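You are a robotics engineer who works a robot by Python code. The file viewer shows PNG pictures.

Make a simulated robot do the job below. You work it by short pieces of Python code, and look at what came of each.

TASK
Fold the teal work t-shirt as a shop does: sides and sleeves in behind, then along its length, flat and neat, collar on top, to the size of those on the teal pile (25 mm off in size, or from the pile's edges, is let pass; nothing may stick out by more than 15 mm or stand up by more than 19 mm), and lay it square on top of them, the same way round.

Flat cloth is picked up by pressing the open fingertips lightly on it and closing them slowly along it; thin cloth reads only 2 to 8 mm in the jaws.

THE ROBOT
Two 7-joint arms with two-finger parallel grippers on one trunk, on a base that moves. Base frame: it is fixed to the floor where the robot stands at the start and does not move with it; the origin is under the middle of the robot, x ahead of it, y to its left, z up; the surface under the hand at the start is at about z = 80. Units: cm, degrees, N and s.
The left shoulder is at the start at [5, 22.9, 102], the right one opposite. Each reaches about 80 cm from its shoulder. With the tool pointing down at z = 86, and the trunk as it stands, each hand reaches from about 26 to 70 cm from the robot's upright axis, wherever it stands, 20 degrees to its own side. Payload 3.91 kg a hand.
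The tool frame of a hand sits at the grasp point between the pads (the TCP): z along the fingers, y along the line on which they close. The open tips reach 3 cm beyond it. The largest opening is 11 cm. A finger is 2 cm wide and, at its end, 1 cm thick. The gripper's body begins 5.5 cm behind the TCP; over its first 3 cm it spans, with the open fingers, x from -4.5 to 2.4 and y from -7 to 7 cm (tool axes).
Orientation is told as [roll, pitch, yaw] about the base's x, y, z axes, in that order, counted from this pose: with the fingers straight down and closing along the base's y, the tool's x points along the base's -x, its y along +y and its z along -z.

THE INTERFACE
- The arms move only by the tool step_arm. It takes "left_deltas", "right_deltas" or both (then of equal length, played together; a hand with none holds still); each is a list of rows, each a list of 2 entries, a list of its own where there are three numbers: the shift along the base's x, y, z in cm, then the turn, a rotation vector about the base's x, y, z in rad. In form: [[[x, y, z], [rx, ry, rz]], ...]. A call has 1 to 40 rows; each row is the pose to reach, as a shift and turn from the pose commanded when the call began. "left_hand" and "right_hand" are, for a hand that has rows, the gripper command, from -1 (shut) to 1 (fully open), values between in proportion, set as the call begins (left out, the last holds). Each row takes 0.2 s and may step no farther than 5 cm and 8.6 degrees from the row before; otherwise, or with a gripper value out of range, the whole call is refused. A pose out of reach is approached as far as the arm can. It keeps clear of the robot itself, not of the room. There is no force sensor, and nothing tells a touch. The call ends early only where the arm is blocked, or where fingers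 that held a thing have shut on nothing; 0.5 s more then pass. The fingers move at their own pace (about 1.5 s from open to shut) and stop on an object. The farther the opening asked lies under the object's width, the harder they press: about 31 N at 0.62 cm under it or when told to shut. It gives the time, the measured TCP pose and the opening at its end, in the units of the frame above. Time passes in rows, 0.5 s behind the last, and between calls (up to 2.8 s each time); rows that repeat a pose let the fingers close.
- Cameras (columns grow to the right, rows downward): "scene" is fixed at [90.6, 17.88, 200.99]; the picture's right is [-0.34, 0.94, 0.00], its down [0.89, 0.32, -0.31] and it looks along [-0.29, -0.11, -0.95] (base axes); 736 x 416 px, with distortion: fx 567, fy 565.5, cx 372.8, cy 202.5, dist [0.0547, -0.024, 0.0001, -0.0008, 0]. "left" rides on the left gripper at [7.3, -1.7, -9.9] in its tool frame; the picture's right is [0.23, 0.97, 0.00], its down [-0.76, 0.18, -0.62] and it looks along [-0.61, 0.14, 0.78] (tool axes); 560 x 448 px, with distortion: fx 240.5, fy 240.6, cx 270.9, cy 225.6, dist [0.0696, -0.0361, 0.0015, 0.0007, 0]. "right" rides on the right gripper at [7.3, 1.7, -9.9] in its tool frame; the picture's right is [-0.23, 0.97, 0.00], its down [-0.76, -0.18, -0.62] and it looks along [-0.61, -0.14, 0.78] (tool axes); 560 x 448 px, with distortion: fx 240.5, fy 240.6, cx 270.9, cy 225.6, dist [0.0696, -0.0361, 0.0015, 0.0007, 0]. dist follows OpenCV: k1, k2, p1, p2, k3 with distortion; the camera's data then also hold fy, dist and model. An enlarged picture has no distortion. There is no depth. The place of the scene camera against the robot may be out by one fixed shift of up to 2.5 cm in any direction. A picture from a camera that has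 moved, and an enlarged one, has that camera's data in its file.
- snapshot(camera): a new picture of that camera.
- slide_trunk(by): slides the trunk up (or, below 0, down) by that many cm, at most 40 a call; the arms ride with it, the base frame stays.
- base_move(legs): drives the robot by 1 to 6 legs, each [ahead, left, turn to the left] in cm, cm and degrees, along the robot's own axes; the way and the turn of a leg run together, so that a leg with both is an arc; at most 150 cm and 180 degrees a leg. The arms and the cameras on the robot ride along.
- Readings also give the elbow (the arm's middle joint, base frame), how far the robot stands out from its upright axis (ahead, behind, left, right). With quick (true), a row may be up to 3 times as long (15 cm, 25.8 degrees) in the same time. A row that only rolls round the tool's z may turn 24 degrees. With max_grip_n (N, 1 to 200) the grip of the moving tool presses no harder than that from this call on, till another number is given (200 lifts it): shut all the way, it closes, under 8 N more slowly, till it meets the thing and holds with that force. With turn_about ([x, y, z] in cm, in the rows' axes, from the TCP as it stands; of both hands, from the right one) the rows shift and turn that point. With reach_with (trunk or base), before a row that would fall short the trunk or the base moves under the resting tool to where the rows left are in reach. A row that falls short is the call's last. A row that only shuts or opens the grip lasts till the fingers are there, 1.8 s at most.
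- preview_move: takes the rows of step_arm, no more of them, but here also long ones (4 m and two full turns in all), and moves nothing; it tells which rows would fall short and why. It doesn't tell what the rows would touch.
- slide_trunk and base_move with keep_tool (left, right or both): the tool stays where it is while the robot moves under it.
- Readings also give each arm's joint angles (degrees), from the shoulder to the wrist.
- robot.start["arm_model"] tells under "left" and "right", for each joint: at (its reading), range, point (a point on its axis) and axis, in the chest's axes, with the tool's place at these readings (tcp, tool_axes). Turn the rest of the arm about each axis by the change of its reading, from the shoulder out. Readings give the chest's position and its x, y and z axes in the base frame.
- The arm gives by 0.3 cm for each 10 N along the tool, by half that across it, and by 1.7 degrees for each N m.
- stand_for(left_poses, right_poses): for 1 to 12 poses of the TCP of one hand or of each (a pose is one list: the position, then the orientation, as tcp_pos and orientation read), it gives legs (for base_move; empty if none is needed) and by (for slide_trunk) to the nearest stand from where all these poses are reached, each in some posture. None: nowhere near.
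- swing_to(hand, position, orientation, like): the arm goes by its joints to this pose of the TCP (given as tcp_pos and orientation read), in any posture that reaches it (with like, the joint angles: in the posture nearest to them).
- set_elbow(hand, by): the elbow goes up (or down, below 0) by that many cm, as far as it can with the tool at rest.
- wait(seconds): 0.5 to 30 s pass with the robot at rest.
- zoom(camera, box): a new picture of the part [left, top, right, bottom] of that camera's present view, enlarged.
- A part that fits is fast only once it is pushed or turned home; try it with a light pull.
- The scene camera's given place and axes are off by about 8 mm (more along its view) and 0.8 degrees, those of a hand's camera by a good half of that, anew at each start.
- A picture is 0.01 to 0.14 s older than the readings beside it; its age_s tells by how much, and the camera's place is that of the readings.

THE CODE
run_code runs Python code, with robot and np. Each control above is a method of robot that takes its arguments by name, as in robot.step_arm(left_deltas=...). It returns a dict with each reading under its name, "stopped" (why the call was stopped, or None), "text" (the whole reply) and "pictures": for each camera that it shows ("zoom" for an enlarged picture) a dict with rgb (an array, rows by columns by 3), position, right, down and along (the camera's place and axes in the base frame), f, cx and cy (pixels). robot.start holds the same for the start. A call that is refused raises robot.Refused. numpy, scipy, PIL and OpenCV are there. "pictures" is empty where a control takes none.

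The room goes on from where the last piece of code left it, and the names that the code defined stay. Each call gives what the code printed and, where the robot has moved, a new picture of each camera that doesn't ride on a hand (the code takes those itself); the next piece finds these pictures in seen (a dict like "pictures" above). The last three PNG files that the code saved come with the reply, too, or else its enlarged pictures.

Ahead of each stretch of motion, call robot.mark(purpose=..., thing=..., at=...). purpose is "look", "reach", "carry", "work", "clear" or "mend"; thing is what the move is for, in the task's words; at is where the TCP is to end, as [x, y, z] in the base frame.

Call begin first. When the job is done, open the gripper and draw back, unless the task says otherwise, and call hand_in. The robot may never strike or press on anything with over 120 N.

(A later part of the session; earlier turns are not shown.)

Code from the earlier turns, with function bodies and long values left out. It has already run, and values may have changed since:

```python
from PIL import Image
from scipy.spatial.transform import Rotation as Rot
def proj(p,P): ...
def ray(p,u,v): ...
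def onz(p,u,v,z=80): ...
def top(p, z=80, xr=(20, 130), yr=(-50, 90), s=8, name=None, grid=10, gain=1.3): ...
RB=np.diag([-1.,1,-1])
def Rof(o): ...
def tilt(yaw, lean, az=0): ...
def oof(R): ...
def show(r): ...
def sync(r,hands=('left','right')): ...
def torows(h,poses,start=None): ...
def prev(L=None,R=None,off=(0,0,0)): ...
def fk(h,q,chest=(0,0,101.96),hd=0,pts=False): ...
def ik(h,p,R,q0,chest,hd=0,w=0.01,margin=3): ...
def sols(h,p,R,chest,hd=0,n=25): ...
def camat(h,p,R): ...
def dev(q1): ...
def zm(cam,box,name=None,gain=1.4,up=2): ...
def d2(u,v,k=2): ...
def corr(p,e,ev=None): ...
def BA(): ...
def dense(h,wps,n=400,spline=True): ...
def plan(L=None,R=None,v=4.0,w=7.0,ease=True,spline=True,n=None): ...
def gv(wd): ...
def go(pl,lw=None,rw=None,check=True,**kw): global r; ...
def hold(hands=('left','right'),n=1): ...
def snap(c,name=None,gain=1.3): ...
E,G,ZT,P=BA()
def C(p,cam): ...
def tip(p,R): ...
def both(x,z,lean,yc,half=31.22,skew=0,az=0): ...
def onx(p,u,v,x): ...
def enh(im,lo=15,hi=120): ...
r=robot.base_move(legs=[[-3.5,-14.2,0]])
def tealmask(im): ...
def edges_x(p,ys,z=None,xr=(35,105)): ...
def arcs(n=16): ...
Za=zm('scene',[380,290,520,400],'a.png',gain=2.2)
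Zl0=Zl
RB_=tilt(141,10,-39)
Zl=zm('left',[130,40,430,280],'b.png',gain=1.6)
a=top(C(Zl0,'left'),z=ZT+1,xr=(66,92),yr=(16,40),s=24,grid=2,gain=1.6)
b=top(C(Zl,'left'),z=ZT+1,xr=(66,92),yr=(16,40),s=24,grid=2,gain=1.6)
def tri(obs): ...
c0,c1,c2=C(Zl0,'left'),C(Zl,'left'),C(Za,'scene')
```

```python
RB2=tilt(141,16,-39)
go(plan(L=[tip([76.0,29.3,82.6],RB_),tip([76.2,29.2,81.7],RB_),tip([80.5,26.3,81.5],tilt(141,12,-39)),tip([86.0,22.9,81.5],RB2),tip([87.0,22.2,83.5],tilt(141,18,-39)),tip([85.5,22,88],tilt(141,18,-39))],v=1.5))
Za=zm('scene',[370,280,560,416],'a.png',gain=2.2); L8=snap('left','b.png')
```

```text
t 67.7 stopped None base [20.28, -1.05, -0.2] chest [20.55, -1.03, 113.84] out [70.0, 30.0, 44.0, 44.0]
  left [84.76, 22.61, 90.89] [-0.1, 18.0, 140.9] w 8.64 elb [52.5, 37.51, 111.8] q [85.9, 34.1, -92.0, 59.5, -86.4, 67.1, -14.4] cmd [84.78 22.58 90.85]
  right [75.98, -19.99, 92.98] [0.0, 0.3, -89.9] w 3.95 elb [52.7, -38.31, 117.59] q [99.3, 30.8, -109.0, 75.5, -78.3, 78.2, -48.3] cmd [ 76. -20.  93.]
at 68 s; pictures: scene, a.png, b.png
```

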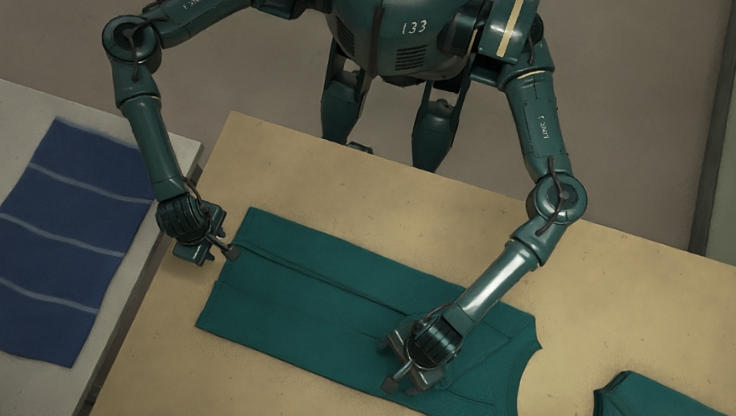

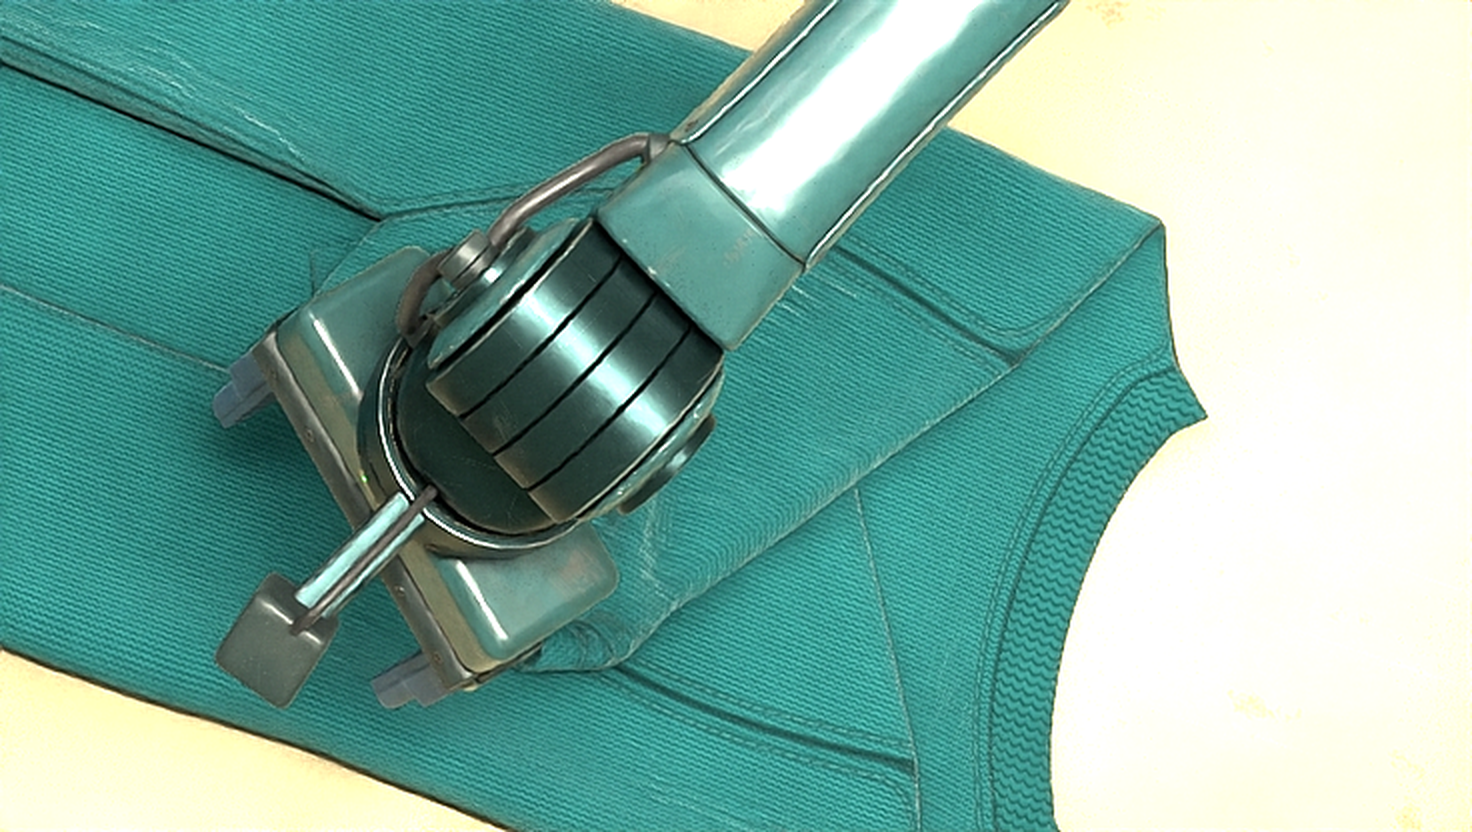

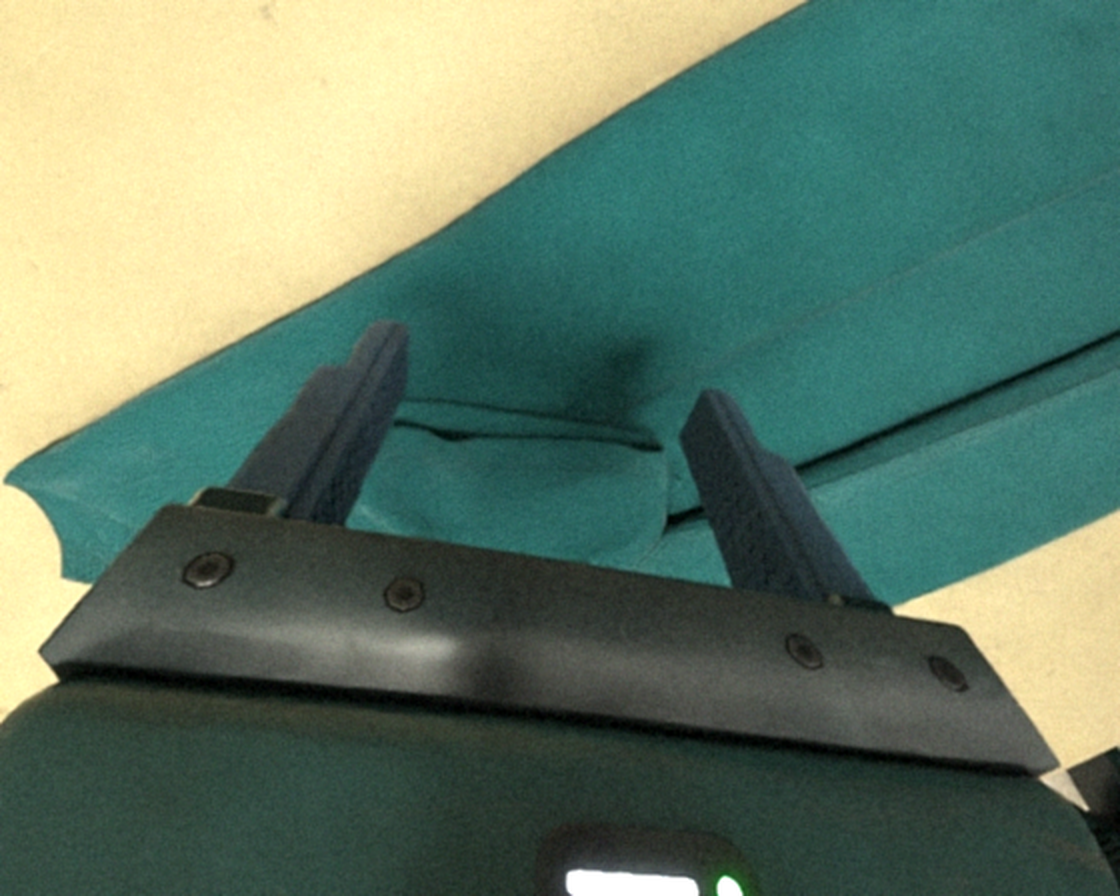

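```python
robot.mark(purpose='reach',thing='teal work t-shirt',at=[86.3,-17.9,83.5])
QL,QR=tilt(180,7),tilt(-180,9)
pl=plan(L=[([74,5,92],tilt(162,10,-20)),tip([68.4,-17.8,84.5],QL)],R=[([85,-20,91],tilt(-150,9)),tip([86.8,-17.8,84.5],QR)],v=4.2,w=8)
go(pl,lw=4.3,rw=4.3)
Za=zm('scene',[370,280,560,416],'a.png',gain=2.2)
L8=snap('left','b.png'); R8=snap('right')
a=top(C(L8,'left'),z=ZT+.4,xr=(58,98),yr=(-30,-6),s=20,grid=2,gain=1.2)
b=top(C(R8,'right'),z=ZT+.4,xr=(58,98),yr=(-30,-6),s=20,grid=2,gain=1.2)
Image.fromarray(np.hstack([a,b])).save('c.png')
```

```text
t 71.4 stopped None base [20.28, -1.05, -0.2] chest [20.56, -0.99, 114.07] out [74.0, 30.0, 30.0, 35.0]
  left [68.04, -17.74, 87.46] [0.1, 7.1, 179.9] w 4.3 elb [54.0, 9.61, 111.21] q [84.9, -19.5, -100.0, 50.8, -95.4, 78.2, 72.0] cmd [ 68.03 -17.8   87.48]
  right [86.34, -17.82, 87.43] [0.0, 9.1, -180.0] w 4.27 elb [56.11, -28.81, 112.8] q [89.0, 12.3, -110.2, 39.9, -78.9, 68.1, 27.0] cmd [ 86.33 -17.8   87.46]
at 71 s; pictures: scene, a.png, b.png, c.png
```

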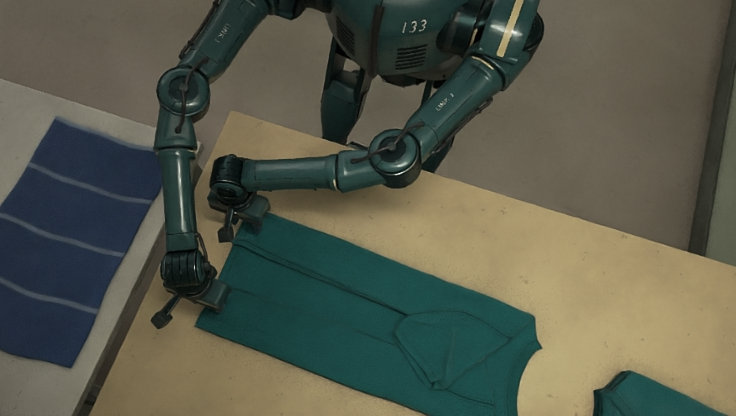

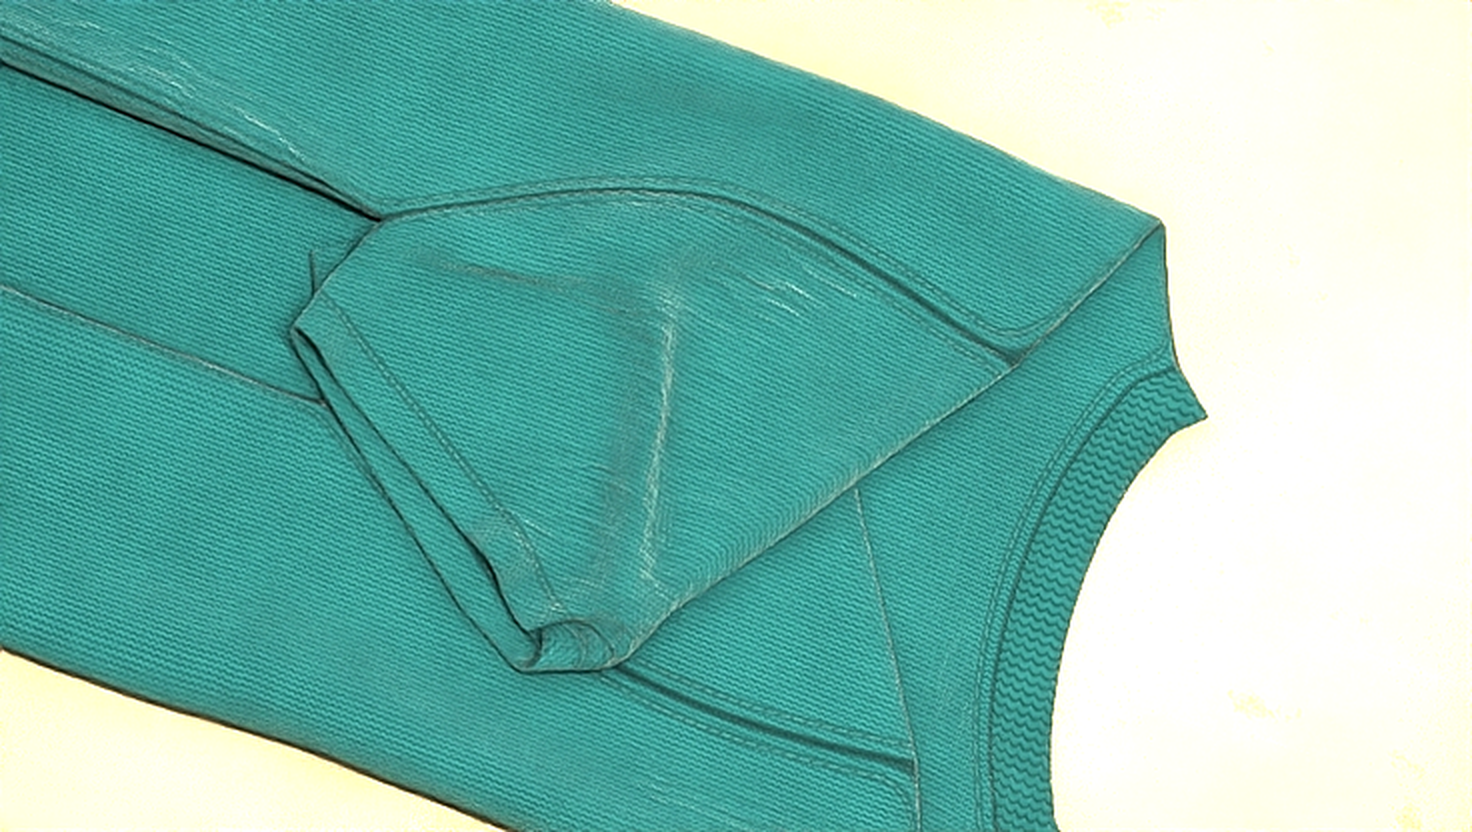

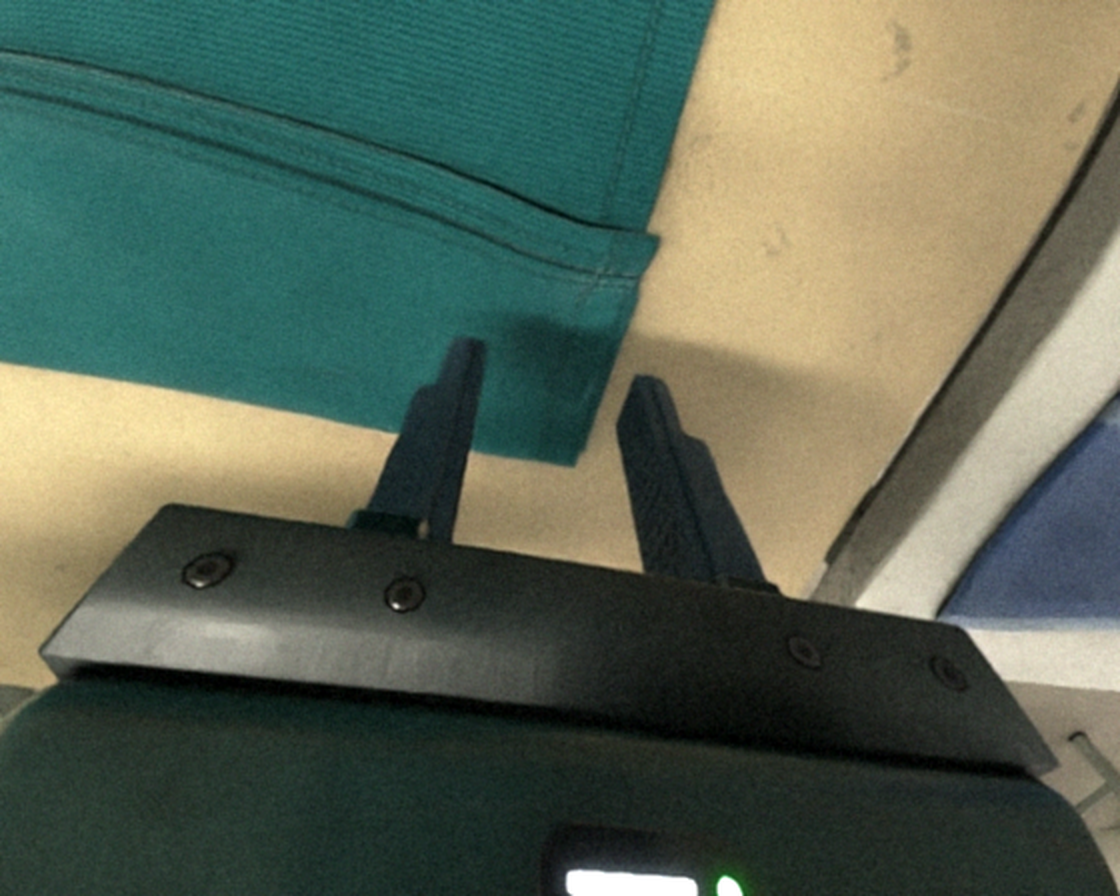

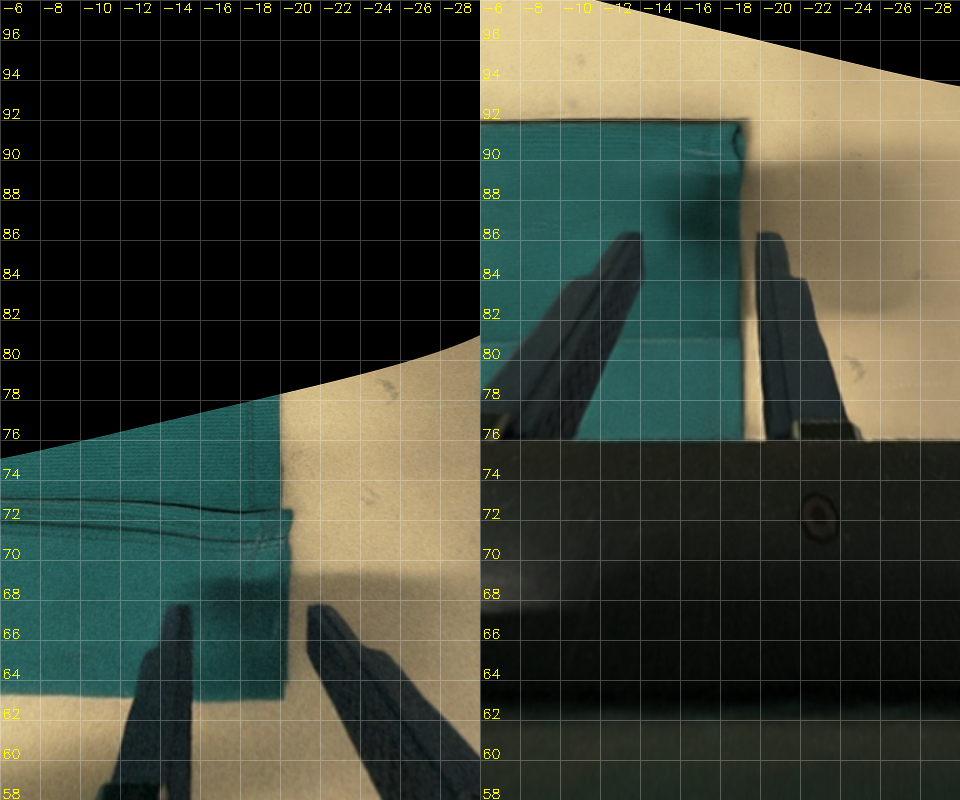

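```python
zm('scene',[405,355,475,400],'a.png',gain=2.2)
Image.fromarray(np.clip(R8['rgb']*1.3,0,255).astype(np.uint8)).resize((1120,896),Image.LANCZOS).save('b.png')
for h,p in(('left',L8),('right',R8)):
    A=Rof(r[h+'_orientation']).as_matrix()@RB; t=np.array(r[h+'_tcp_pos']); w=r[h+'_gripper_width']/2
    for nm,c in(('raw',p),('cor',C(p,h))):
        print(h,nm,[(proj(c,t+A@[xx,s*w,3])*2+.5).round(0).tolist() for s in(-1,1) for xx in(1,-1)])
```

```text
left raw [[477.0, 336.0], [468.0, 394.0], [619.0, 366.0], [599.0, 420.0]]
left cor [[489.0, 333.0], [479.0, 391.0], [631.0, 364.0], [610.0, 418.0]]
right raw [[469.0, 371.0], [488.0, 424.0], [611.0, 340.0], [620.0, 398.0]]
right cor [[483.0, 370.0], [502.0, 424.0], [626.0, 340.0], [634.0, 398.0]]
at 71 s; pictures: a.png, b.png
```

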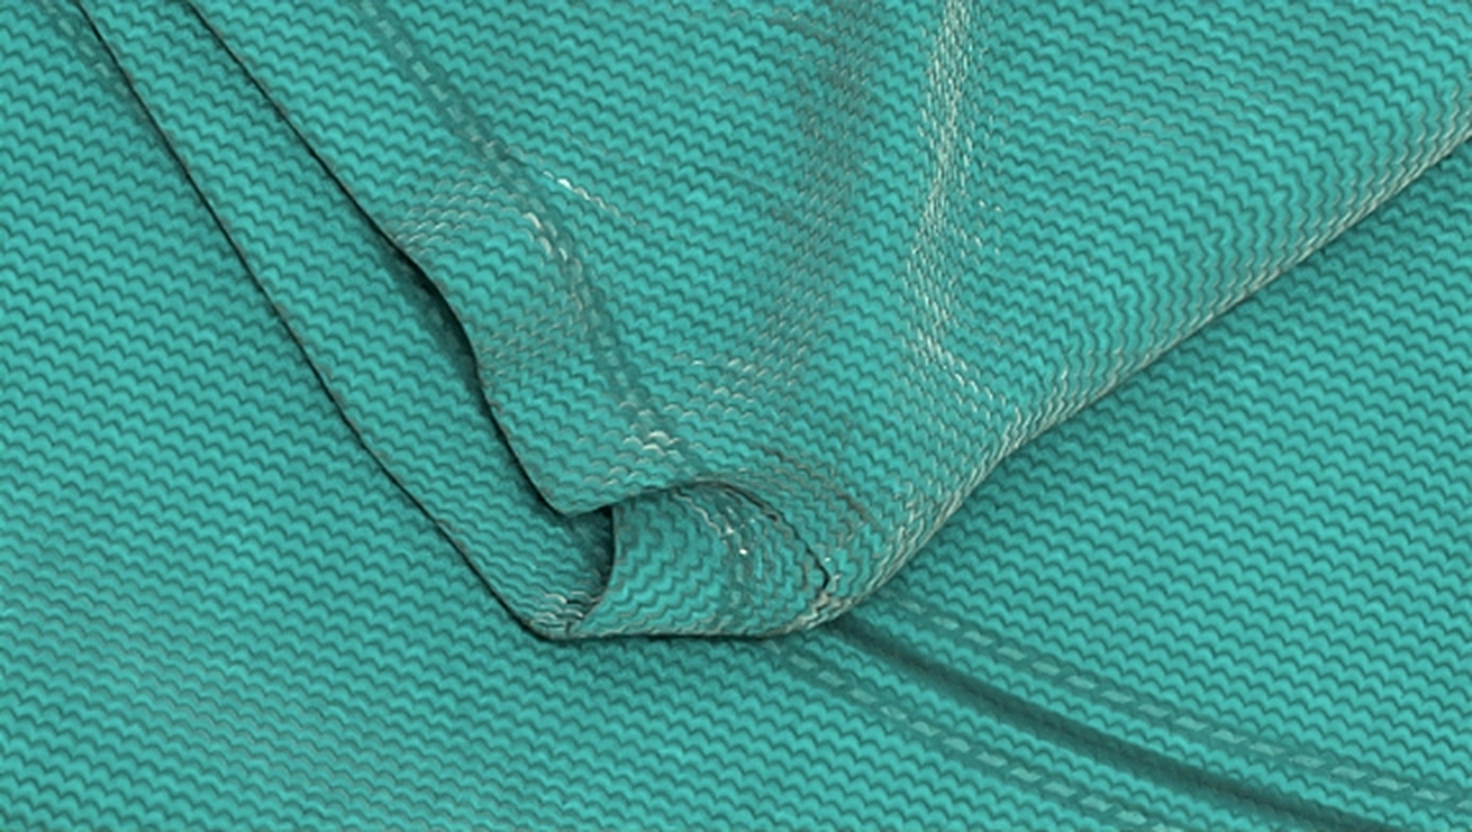

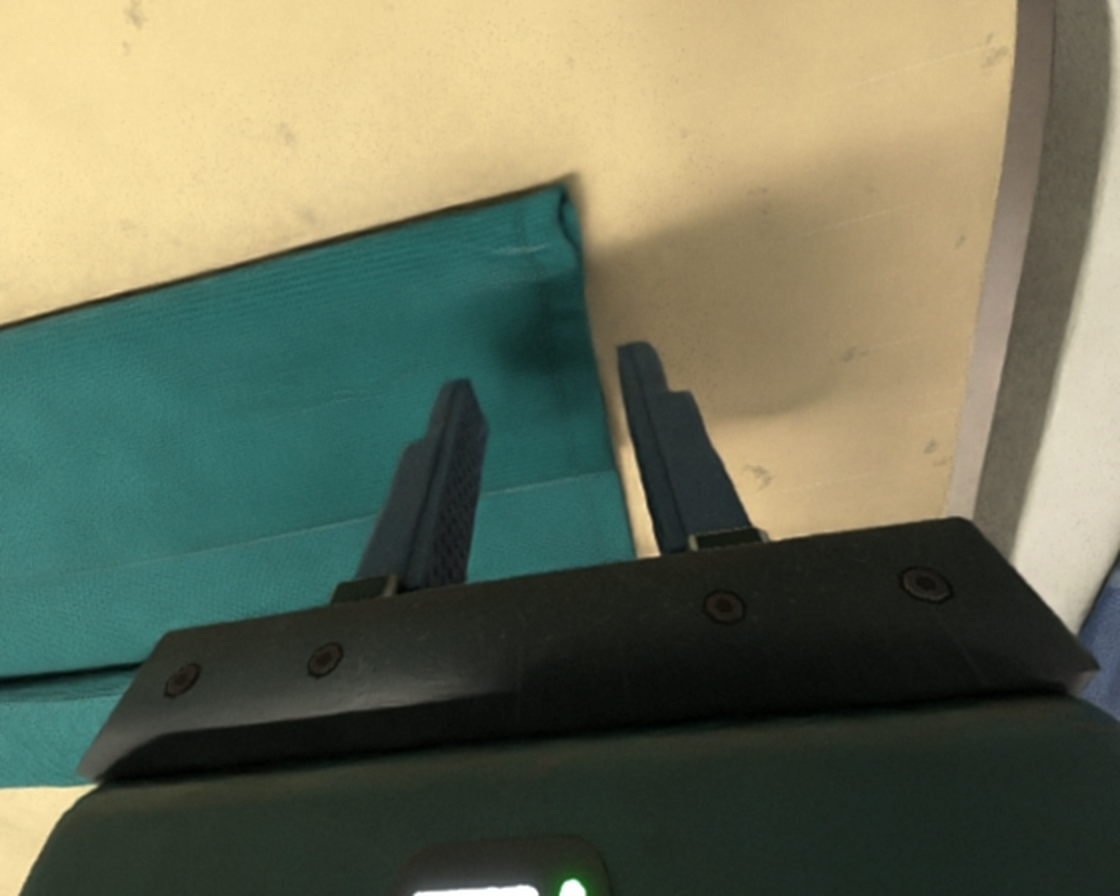

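```python
go(plan(L=[tip([68.2,-17.6,81.5],QL),tip([68.2,-17.6,80.25],QL)],R=[tip([86.8,-16.8,81.8],QR),tip([86.8,-16.8,80.55],QR)],v=1.4))
L8=snap('left','a.png'); R8=snap('right','b.png')
```

```text
t 73.0 stopped None base [20.28, -1.05, -0.2] chest [20.47, -0.99, 114.08] out [74.0, 30.0, 30.0, 33.0]
  left [67.78, -17.63, 83.4] [0.1, 7.3, 180.0] w 4.3 elb [53.51, 9.09, 108.92] q [80.5, -20.3, -102.8, 48.3, -97.4, 74.5, 71.6] cmd [ 67.83 -17.6   83.23]
  right [86.31, -16.76, 83.92] [0.0, 9.2, -180.0] w 4.27 elb [56.21, -26.89, 110.5] q [84.5, 8.6, -110.2, 34.1, -79.4, 65.5, 25.5] cmd [ 86.33 -16.8   83.51]
at 73 s; pictures: scene, a.png, b.png
```

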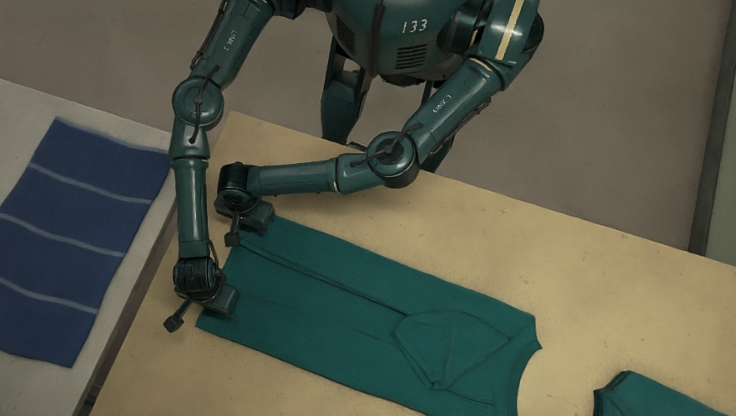

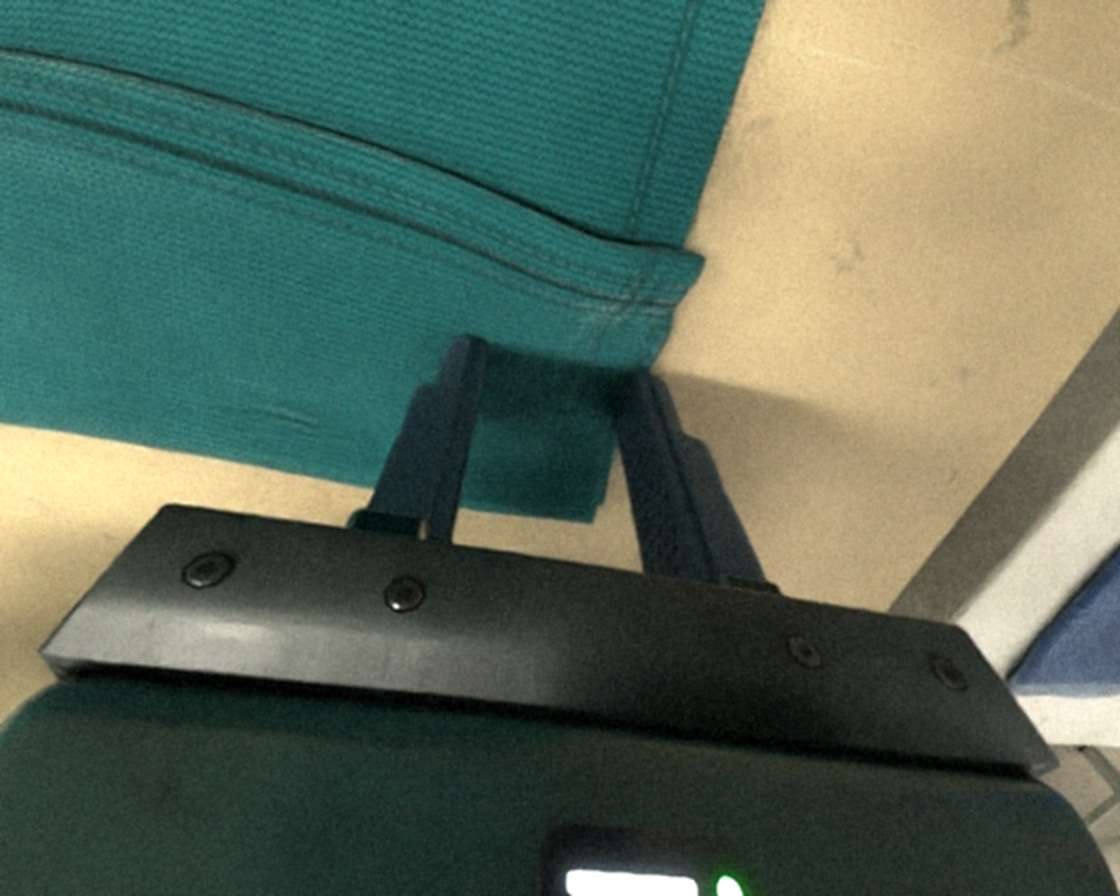

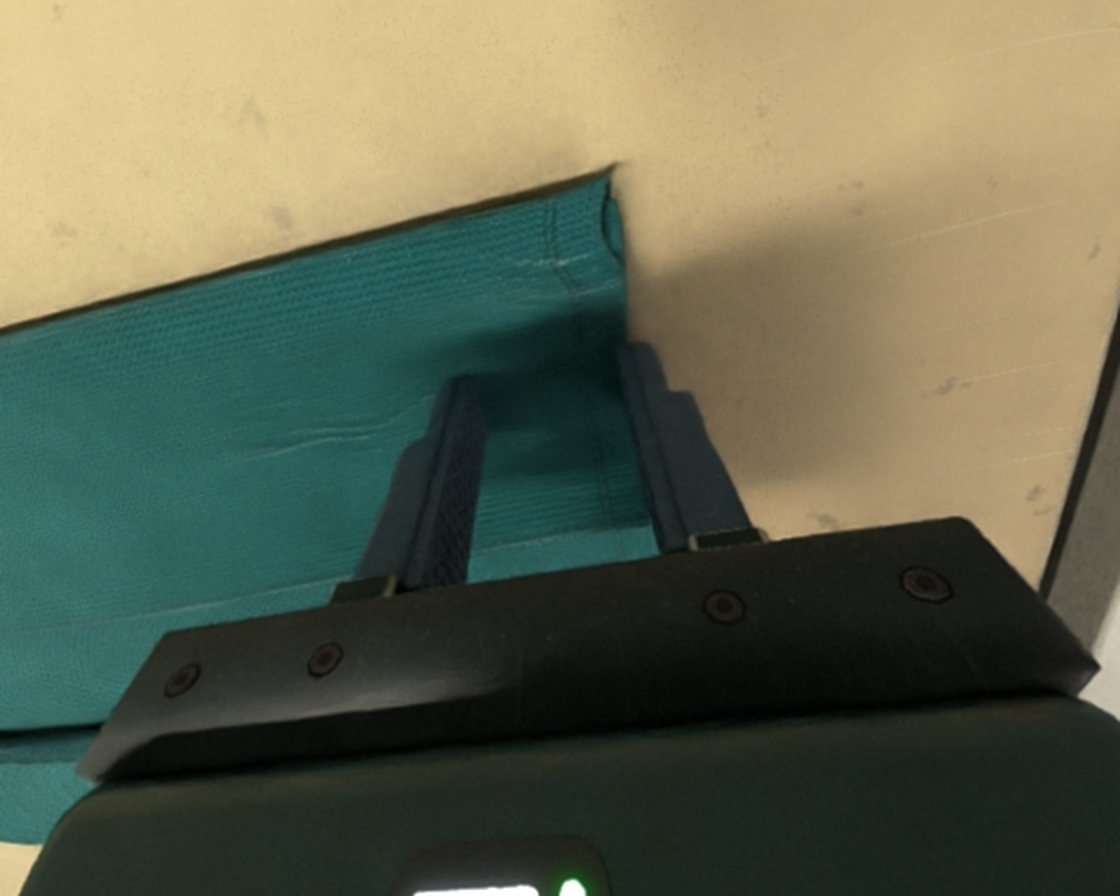

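```python
go({'left':[tip([68.2,-17.55,80.25],QL)]*4,'right':[tip([86.8,-16.7,80.7],QR)]*4},lw=0,rw=0)
zm('left',[200,100,380,244],'a.png',gain=1.6); zm('right',[190,80,370,224],'b.png',gain=1.8)
S4=snap('scene'); top(C(S4,'scene'),z=ZT+.5,xr=(55,100),yr=(-30,60),s=14,name='c.png',grid=5,gain=1.6);
```

```text
t 74.0 stopped None base [20.29, -1.05, -0.2] chest [20.49, -1.0, 114.05] out [74.0, 30.0, 30.0, 33.0]
  left [67.78, -17.53, 83.38] [0.1, 7.4, 179.9] w 0.56 elb [53.61, 9.31, 109.0] q [80.6, -20.0, -102.9, 48.9, -97.6, 74.5, 71.8] cmd [ 67.83 -17.55  83.23]
  right [86.36, -16.6, 83.94] [0.1, 9.2, 179.9] w 0.8 elb [56.2, -26.78, 110.52] q [84.7, 8.5, -110.3, 34.3, -79.5, 65.6, 26.0] cmd [ 86.33 -16.7   83.66]
at 74 s; pictures: scene, a.png, b.png, c.png
```

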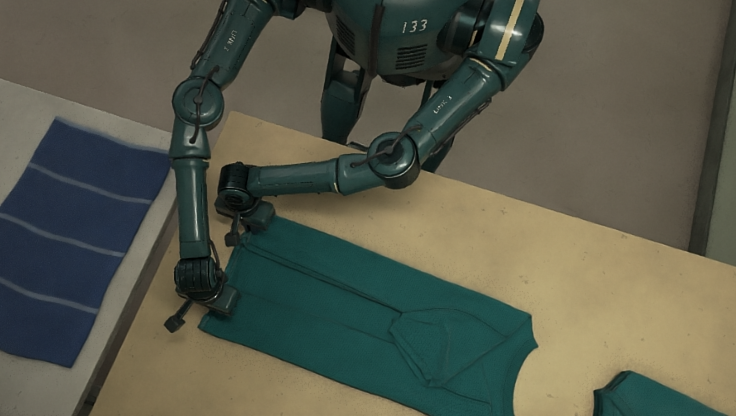

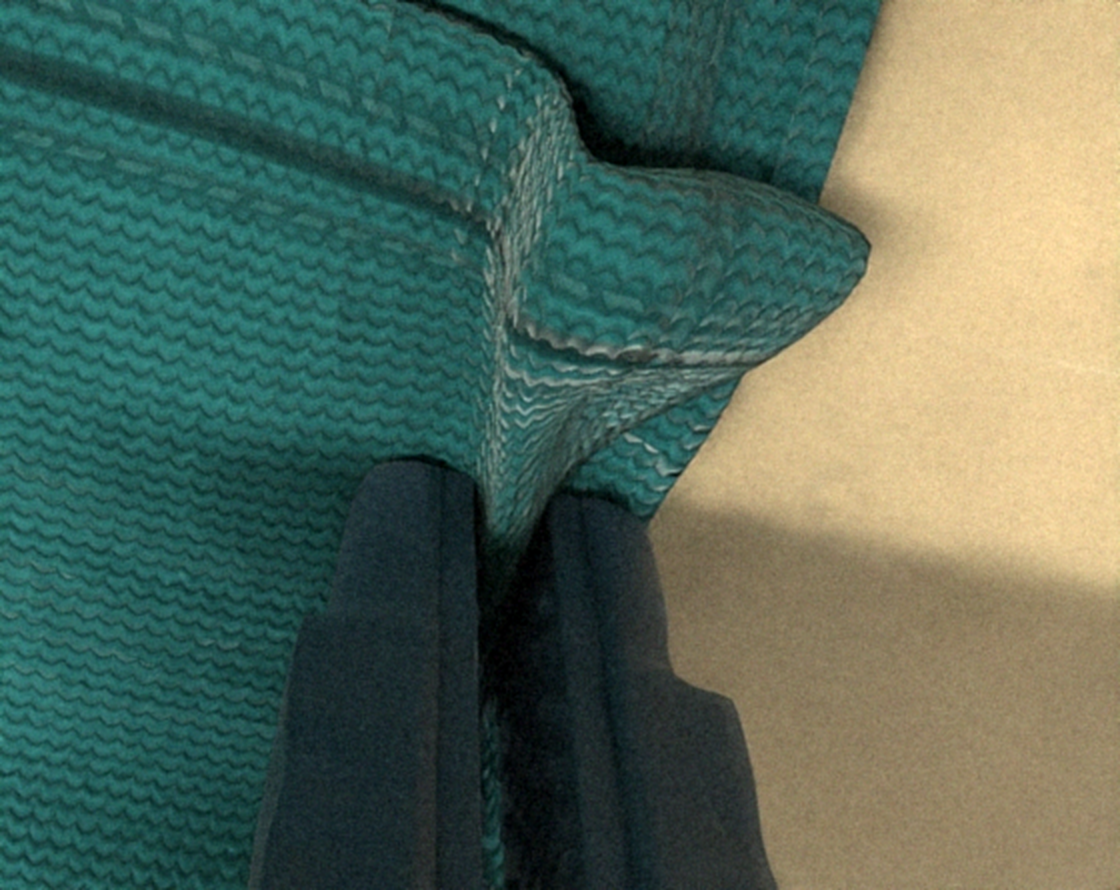

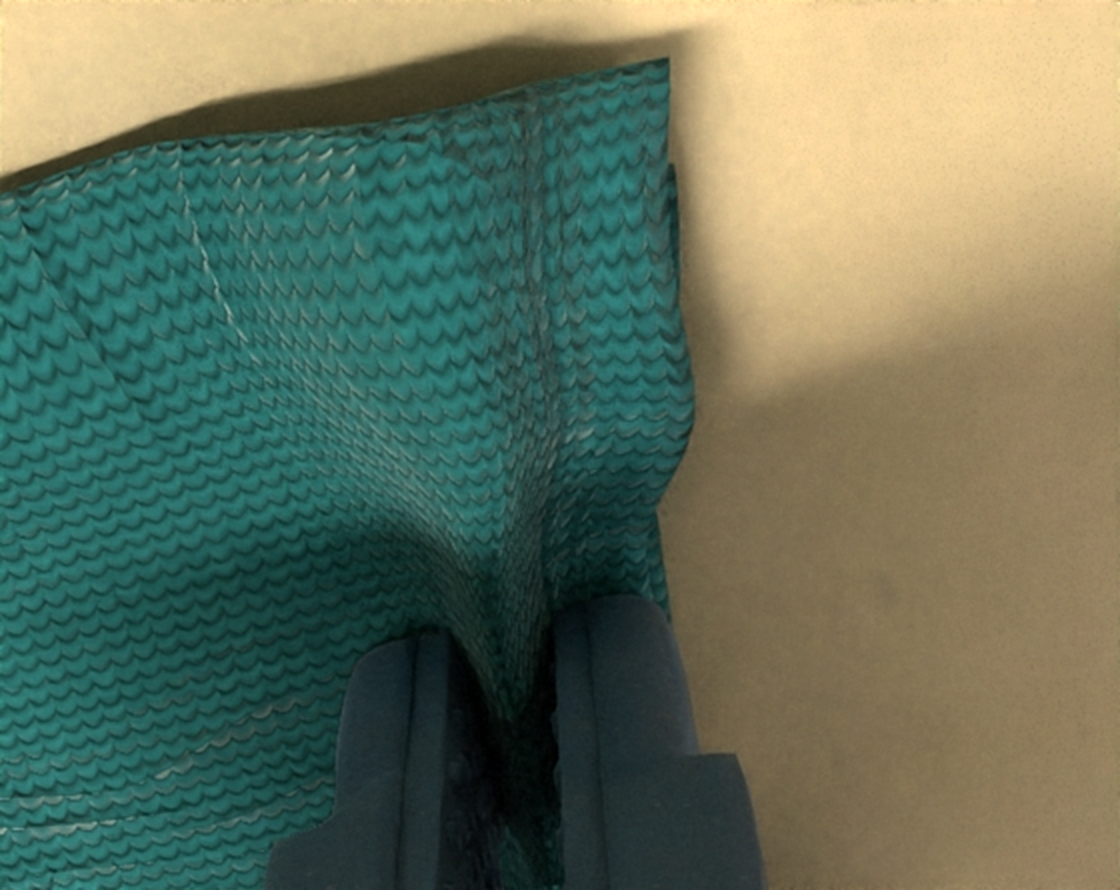

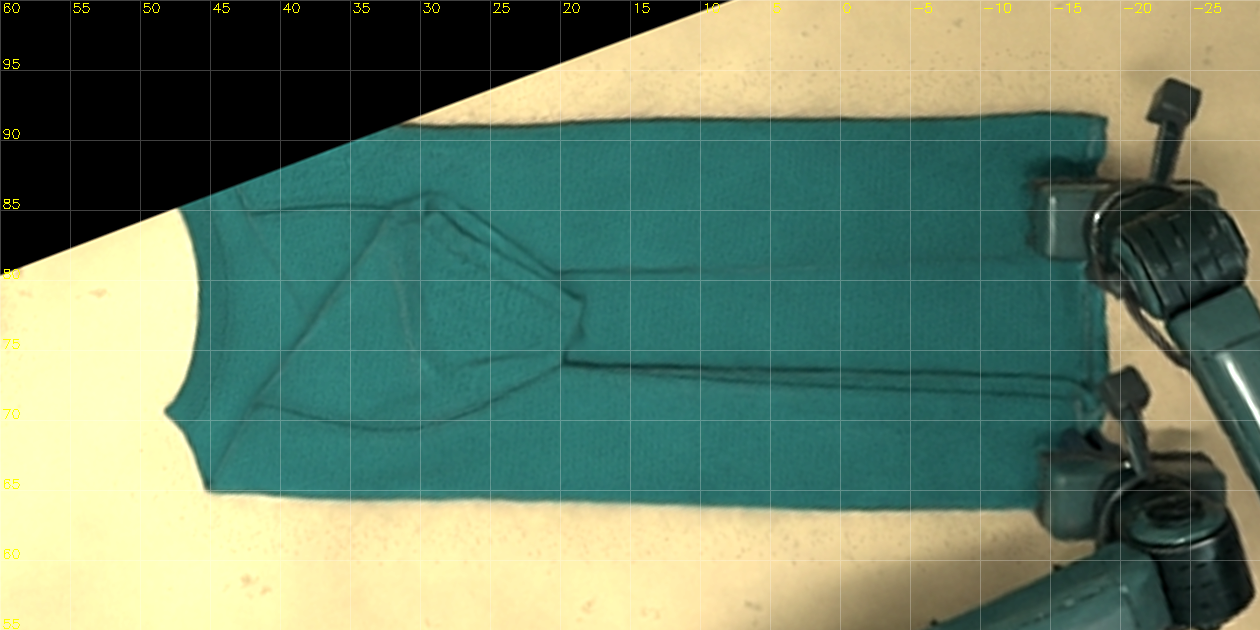

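```python
def hem(y,z,pitch=(7,10),roll=(0,0)):
    def Q(yaw,p,ro): return Rot.from_euler('x',ro,degrees=True)*tilt(yaw,p)
    return tip([68.2,y-0.85,z-0.35],Q(180,pitch[0],roll[0])),tip([86.8,y,z],Q(-180,pitch[1],roll[1]))
robot.mark(purpose='work',thing='teal work t-shirt',at=[86.8,40.6,85])
W=[hem(-16,85),hem(-12.5,92,(7,11)),hem(-6.5,99,(7,14))]
go(plan(L=[w[0] for w in W],R=[w[1] for w in W],v=2.4))
L9=snap('left','a.png'); R9=snap('right','b.png')
```

```text
t 76.9 stopped None base [20.28, -1.05, -0.2] chest [20.57, -1.02, 114.05] out [73.0, 30.0, 30.0, 30.0]
  left [67.79, -7.35, 101.61] [0.0, 7.1, 180.0] w 0.49 elb [56.29, 21.3, 119.31] q [99.7, 2.8, -90.8, 78.5, -87.3, 89.9, 75.9] cmd [ 67.83  -7.35 101.63]
  right [86.1, -6.42, 101.93] [-0.1, 13.7, -179.9] w 0.77 elb [55.89, -22.21, 119.8] q [101.6, 0.1, -106.0, 37.2, -78.3, 78.6, 35.9] cmd [ 86.07  -6.5  101.91]
at 78 s; pictures: scene, a.png, b.png
```

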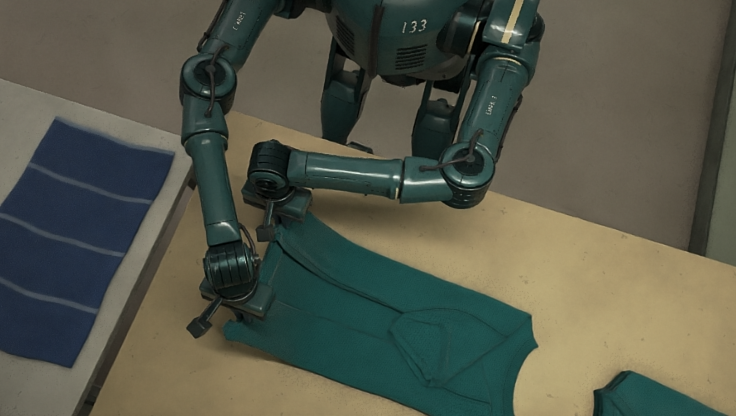

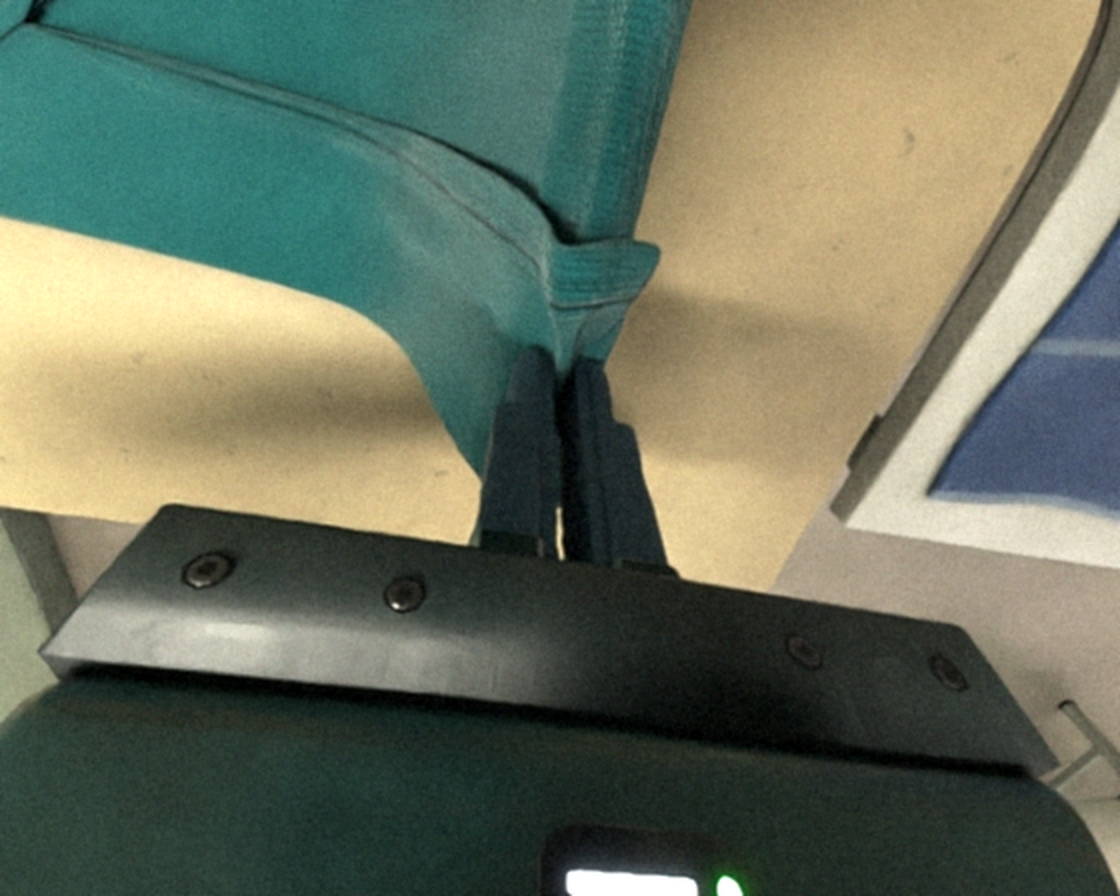

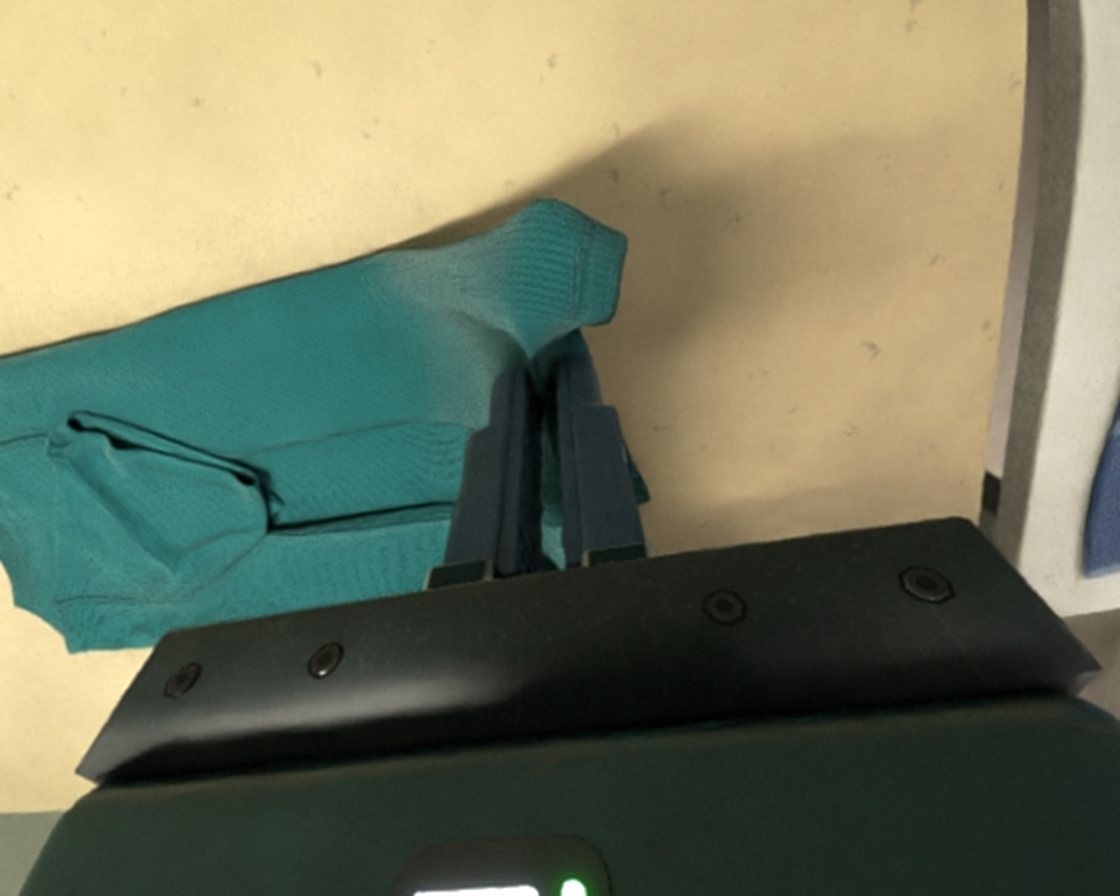

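```python
show(r)
zm('left',[190,80,370,224],'a.png',gain=1.6); zm('scene',[190,190,370,380],'b.png',gain=2.2,up=2);
```

```text
t 76.9 stopped None base [20.28, -1.05, -0.2] chest [20.57, -1.02, 114.05] out [73.0, 30.0, 30.0, 30.0]
  left [67.79, -7.35, 101.61] [0.0, 7.1, 180.0] w 0.49 elb [56.29, 21.3, 119.31] q [99.7, 2.8, -90.8, 78.5, -87.3, 89.9, 75.9] cmd [ 67.83  -7.35 101.63]
  right [86.1, -6.42, 101.93] [-0.1, 13.7, -179.9] w 0.77 elb [55.89, -22.21, 119.8] q [101.6, 0.1, -106.0, 37.2, -78.3, 78.6, 35.9] cmd [ 86.07  -6.5  101.91]
at 80 s; pictures: a.png, b.png
```

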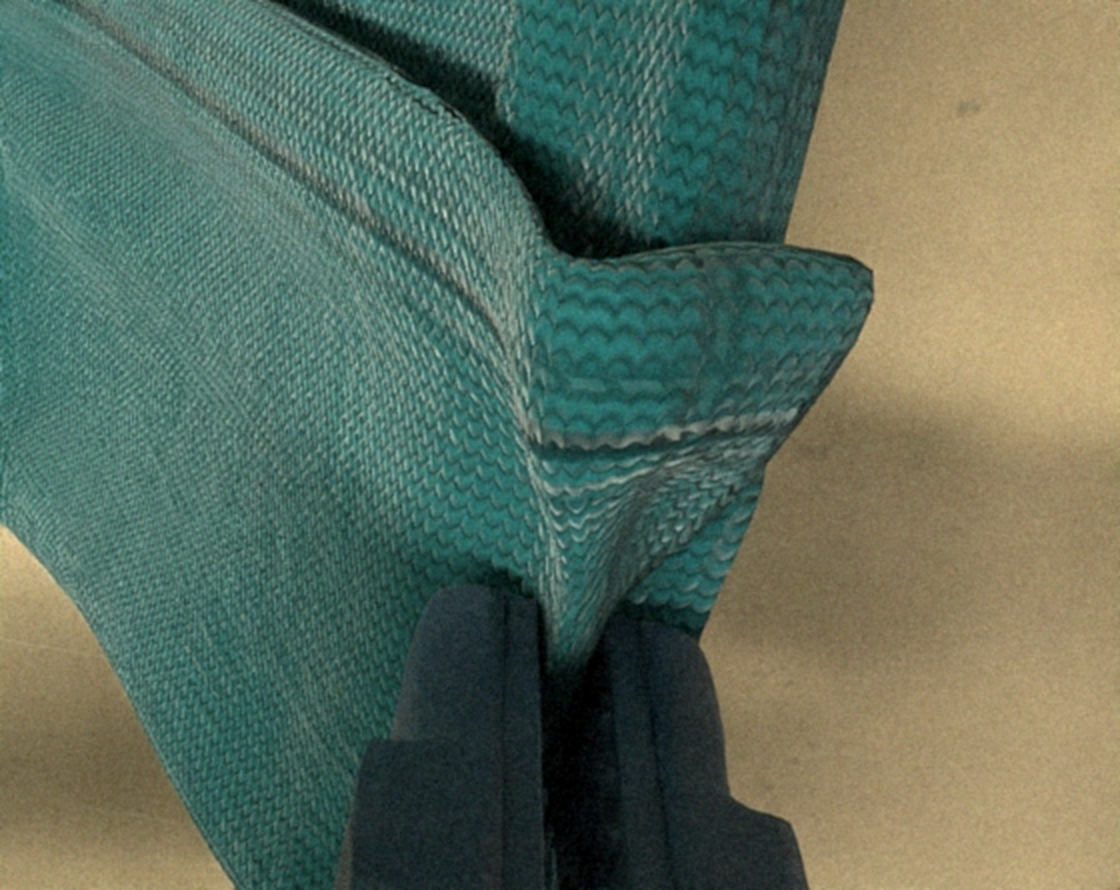

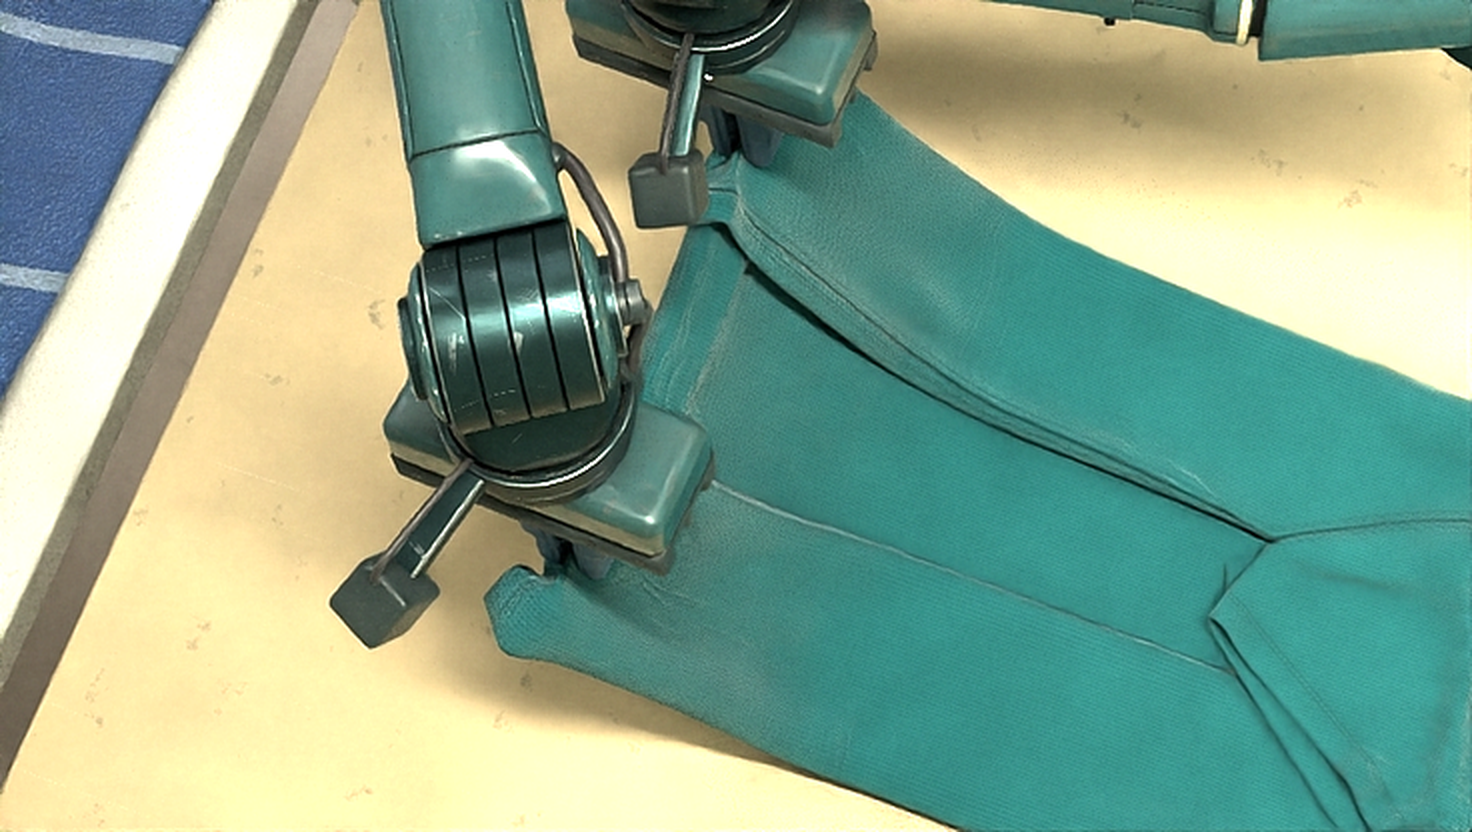

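```python
r=robot.base_move(legs=[[-0.1,35,0.2]]); sync(r); show(r)
S5=snap('scene'); top(C(S5,'scene'),z=ZT+.5,xr=(55,100),yr=(-10,60),s=14,name='a.png',grid=5,gain=1.6);
R9=snap('right','b.png'); L9=snap('left','c.png')
```

```text
t 84.2 stopped None base [20.27, 34.23, 0.1] chest [20.55, 34.06, 114.06] out [73.0, 30.0, 30.0, 30.0]
  left [67.84, 27.95, 101.65] [0.0, 7.1, -179.7] w 0.49 elb [56.2, 56.5, 119.3] q [99.7, 2.8, -90.7, 78.4, -87.3, 89.9, 75.8] cmd [ 67.84  27.95 101.65]
  right [86.07, 28.91, 101.89] [-0.1, 13.8, -179.7] w 0.66 elb [55.98, 13.0, 119.81] q [101.7, 0.3, -106.0, 37.4, -78.3, 78.6, 36.0] cmd [ 86.07  28.91 101.89]
at 85 s; pictures: scene, a.png, b.png, c.png
```

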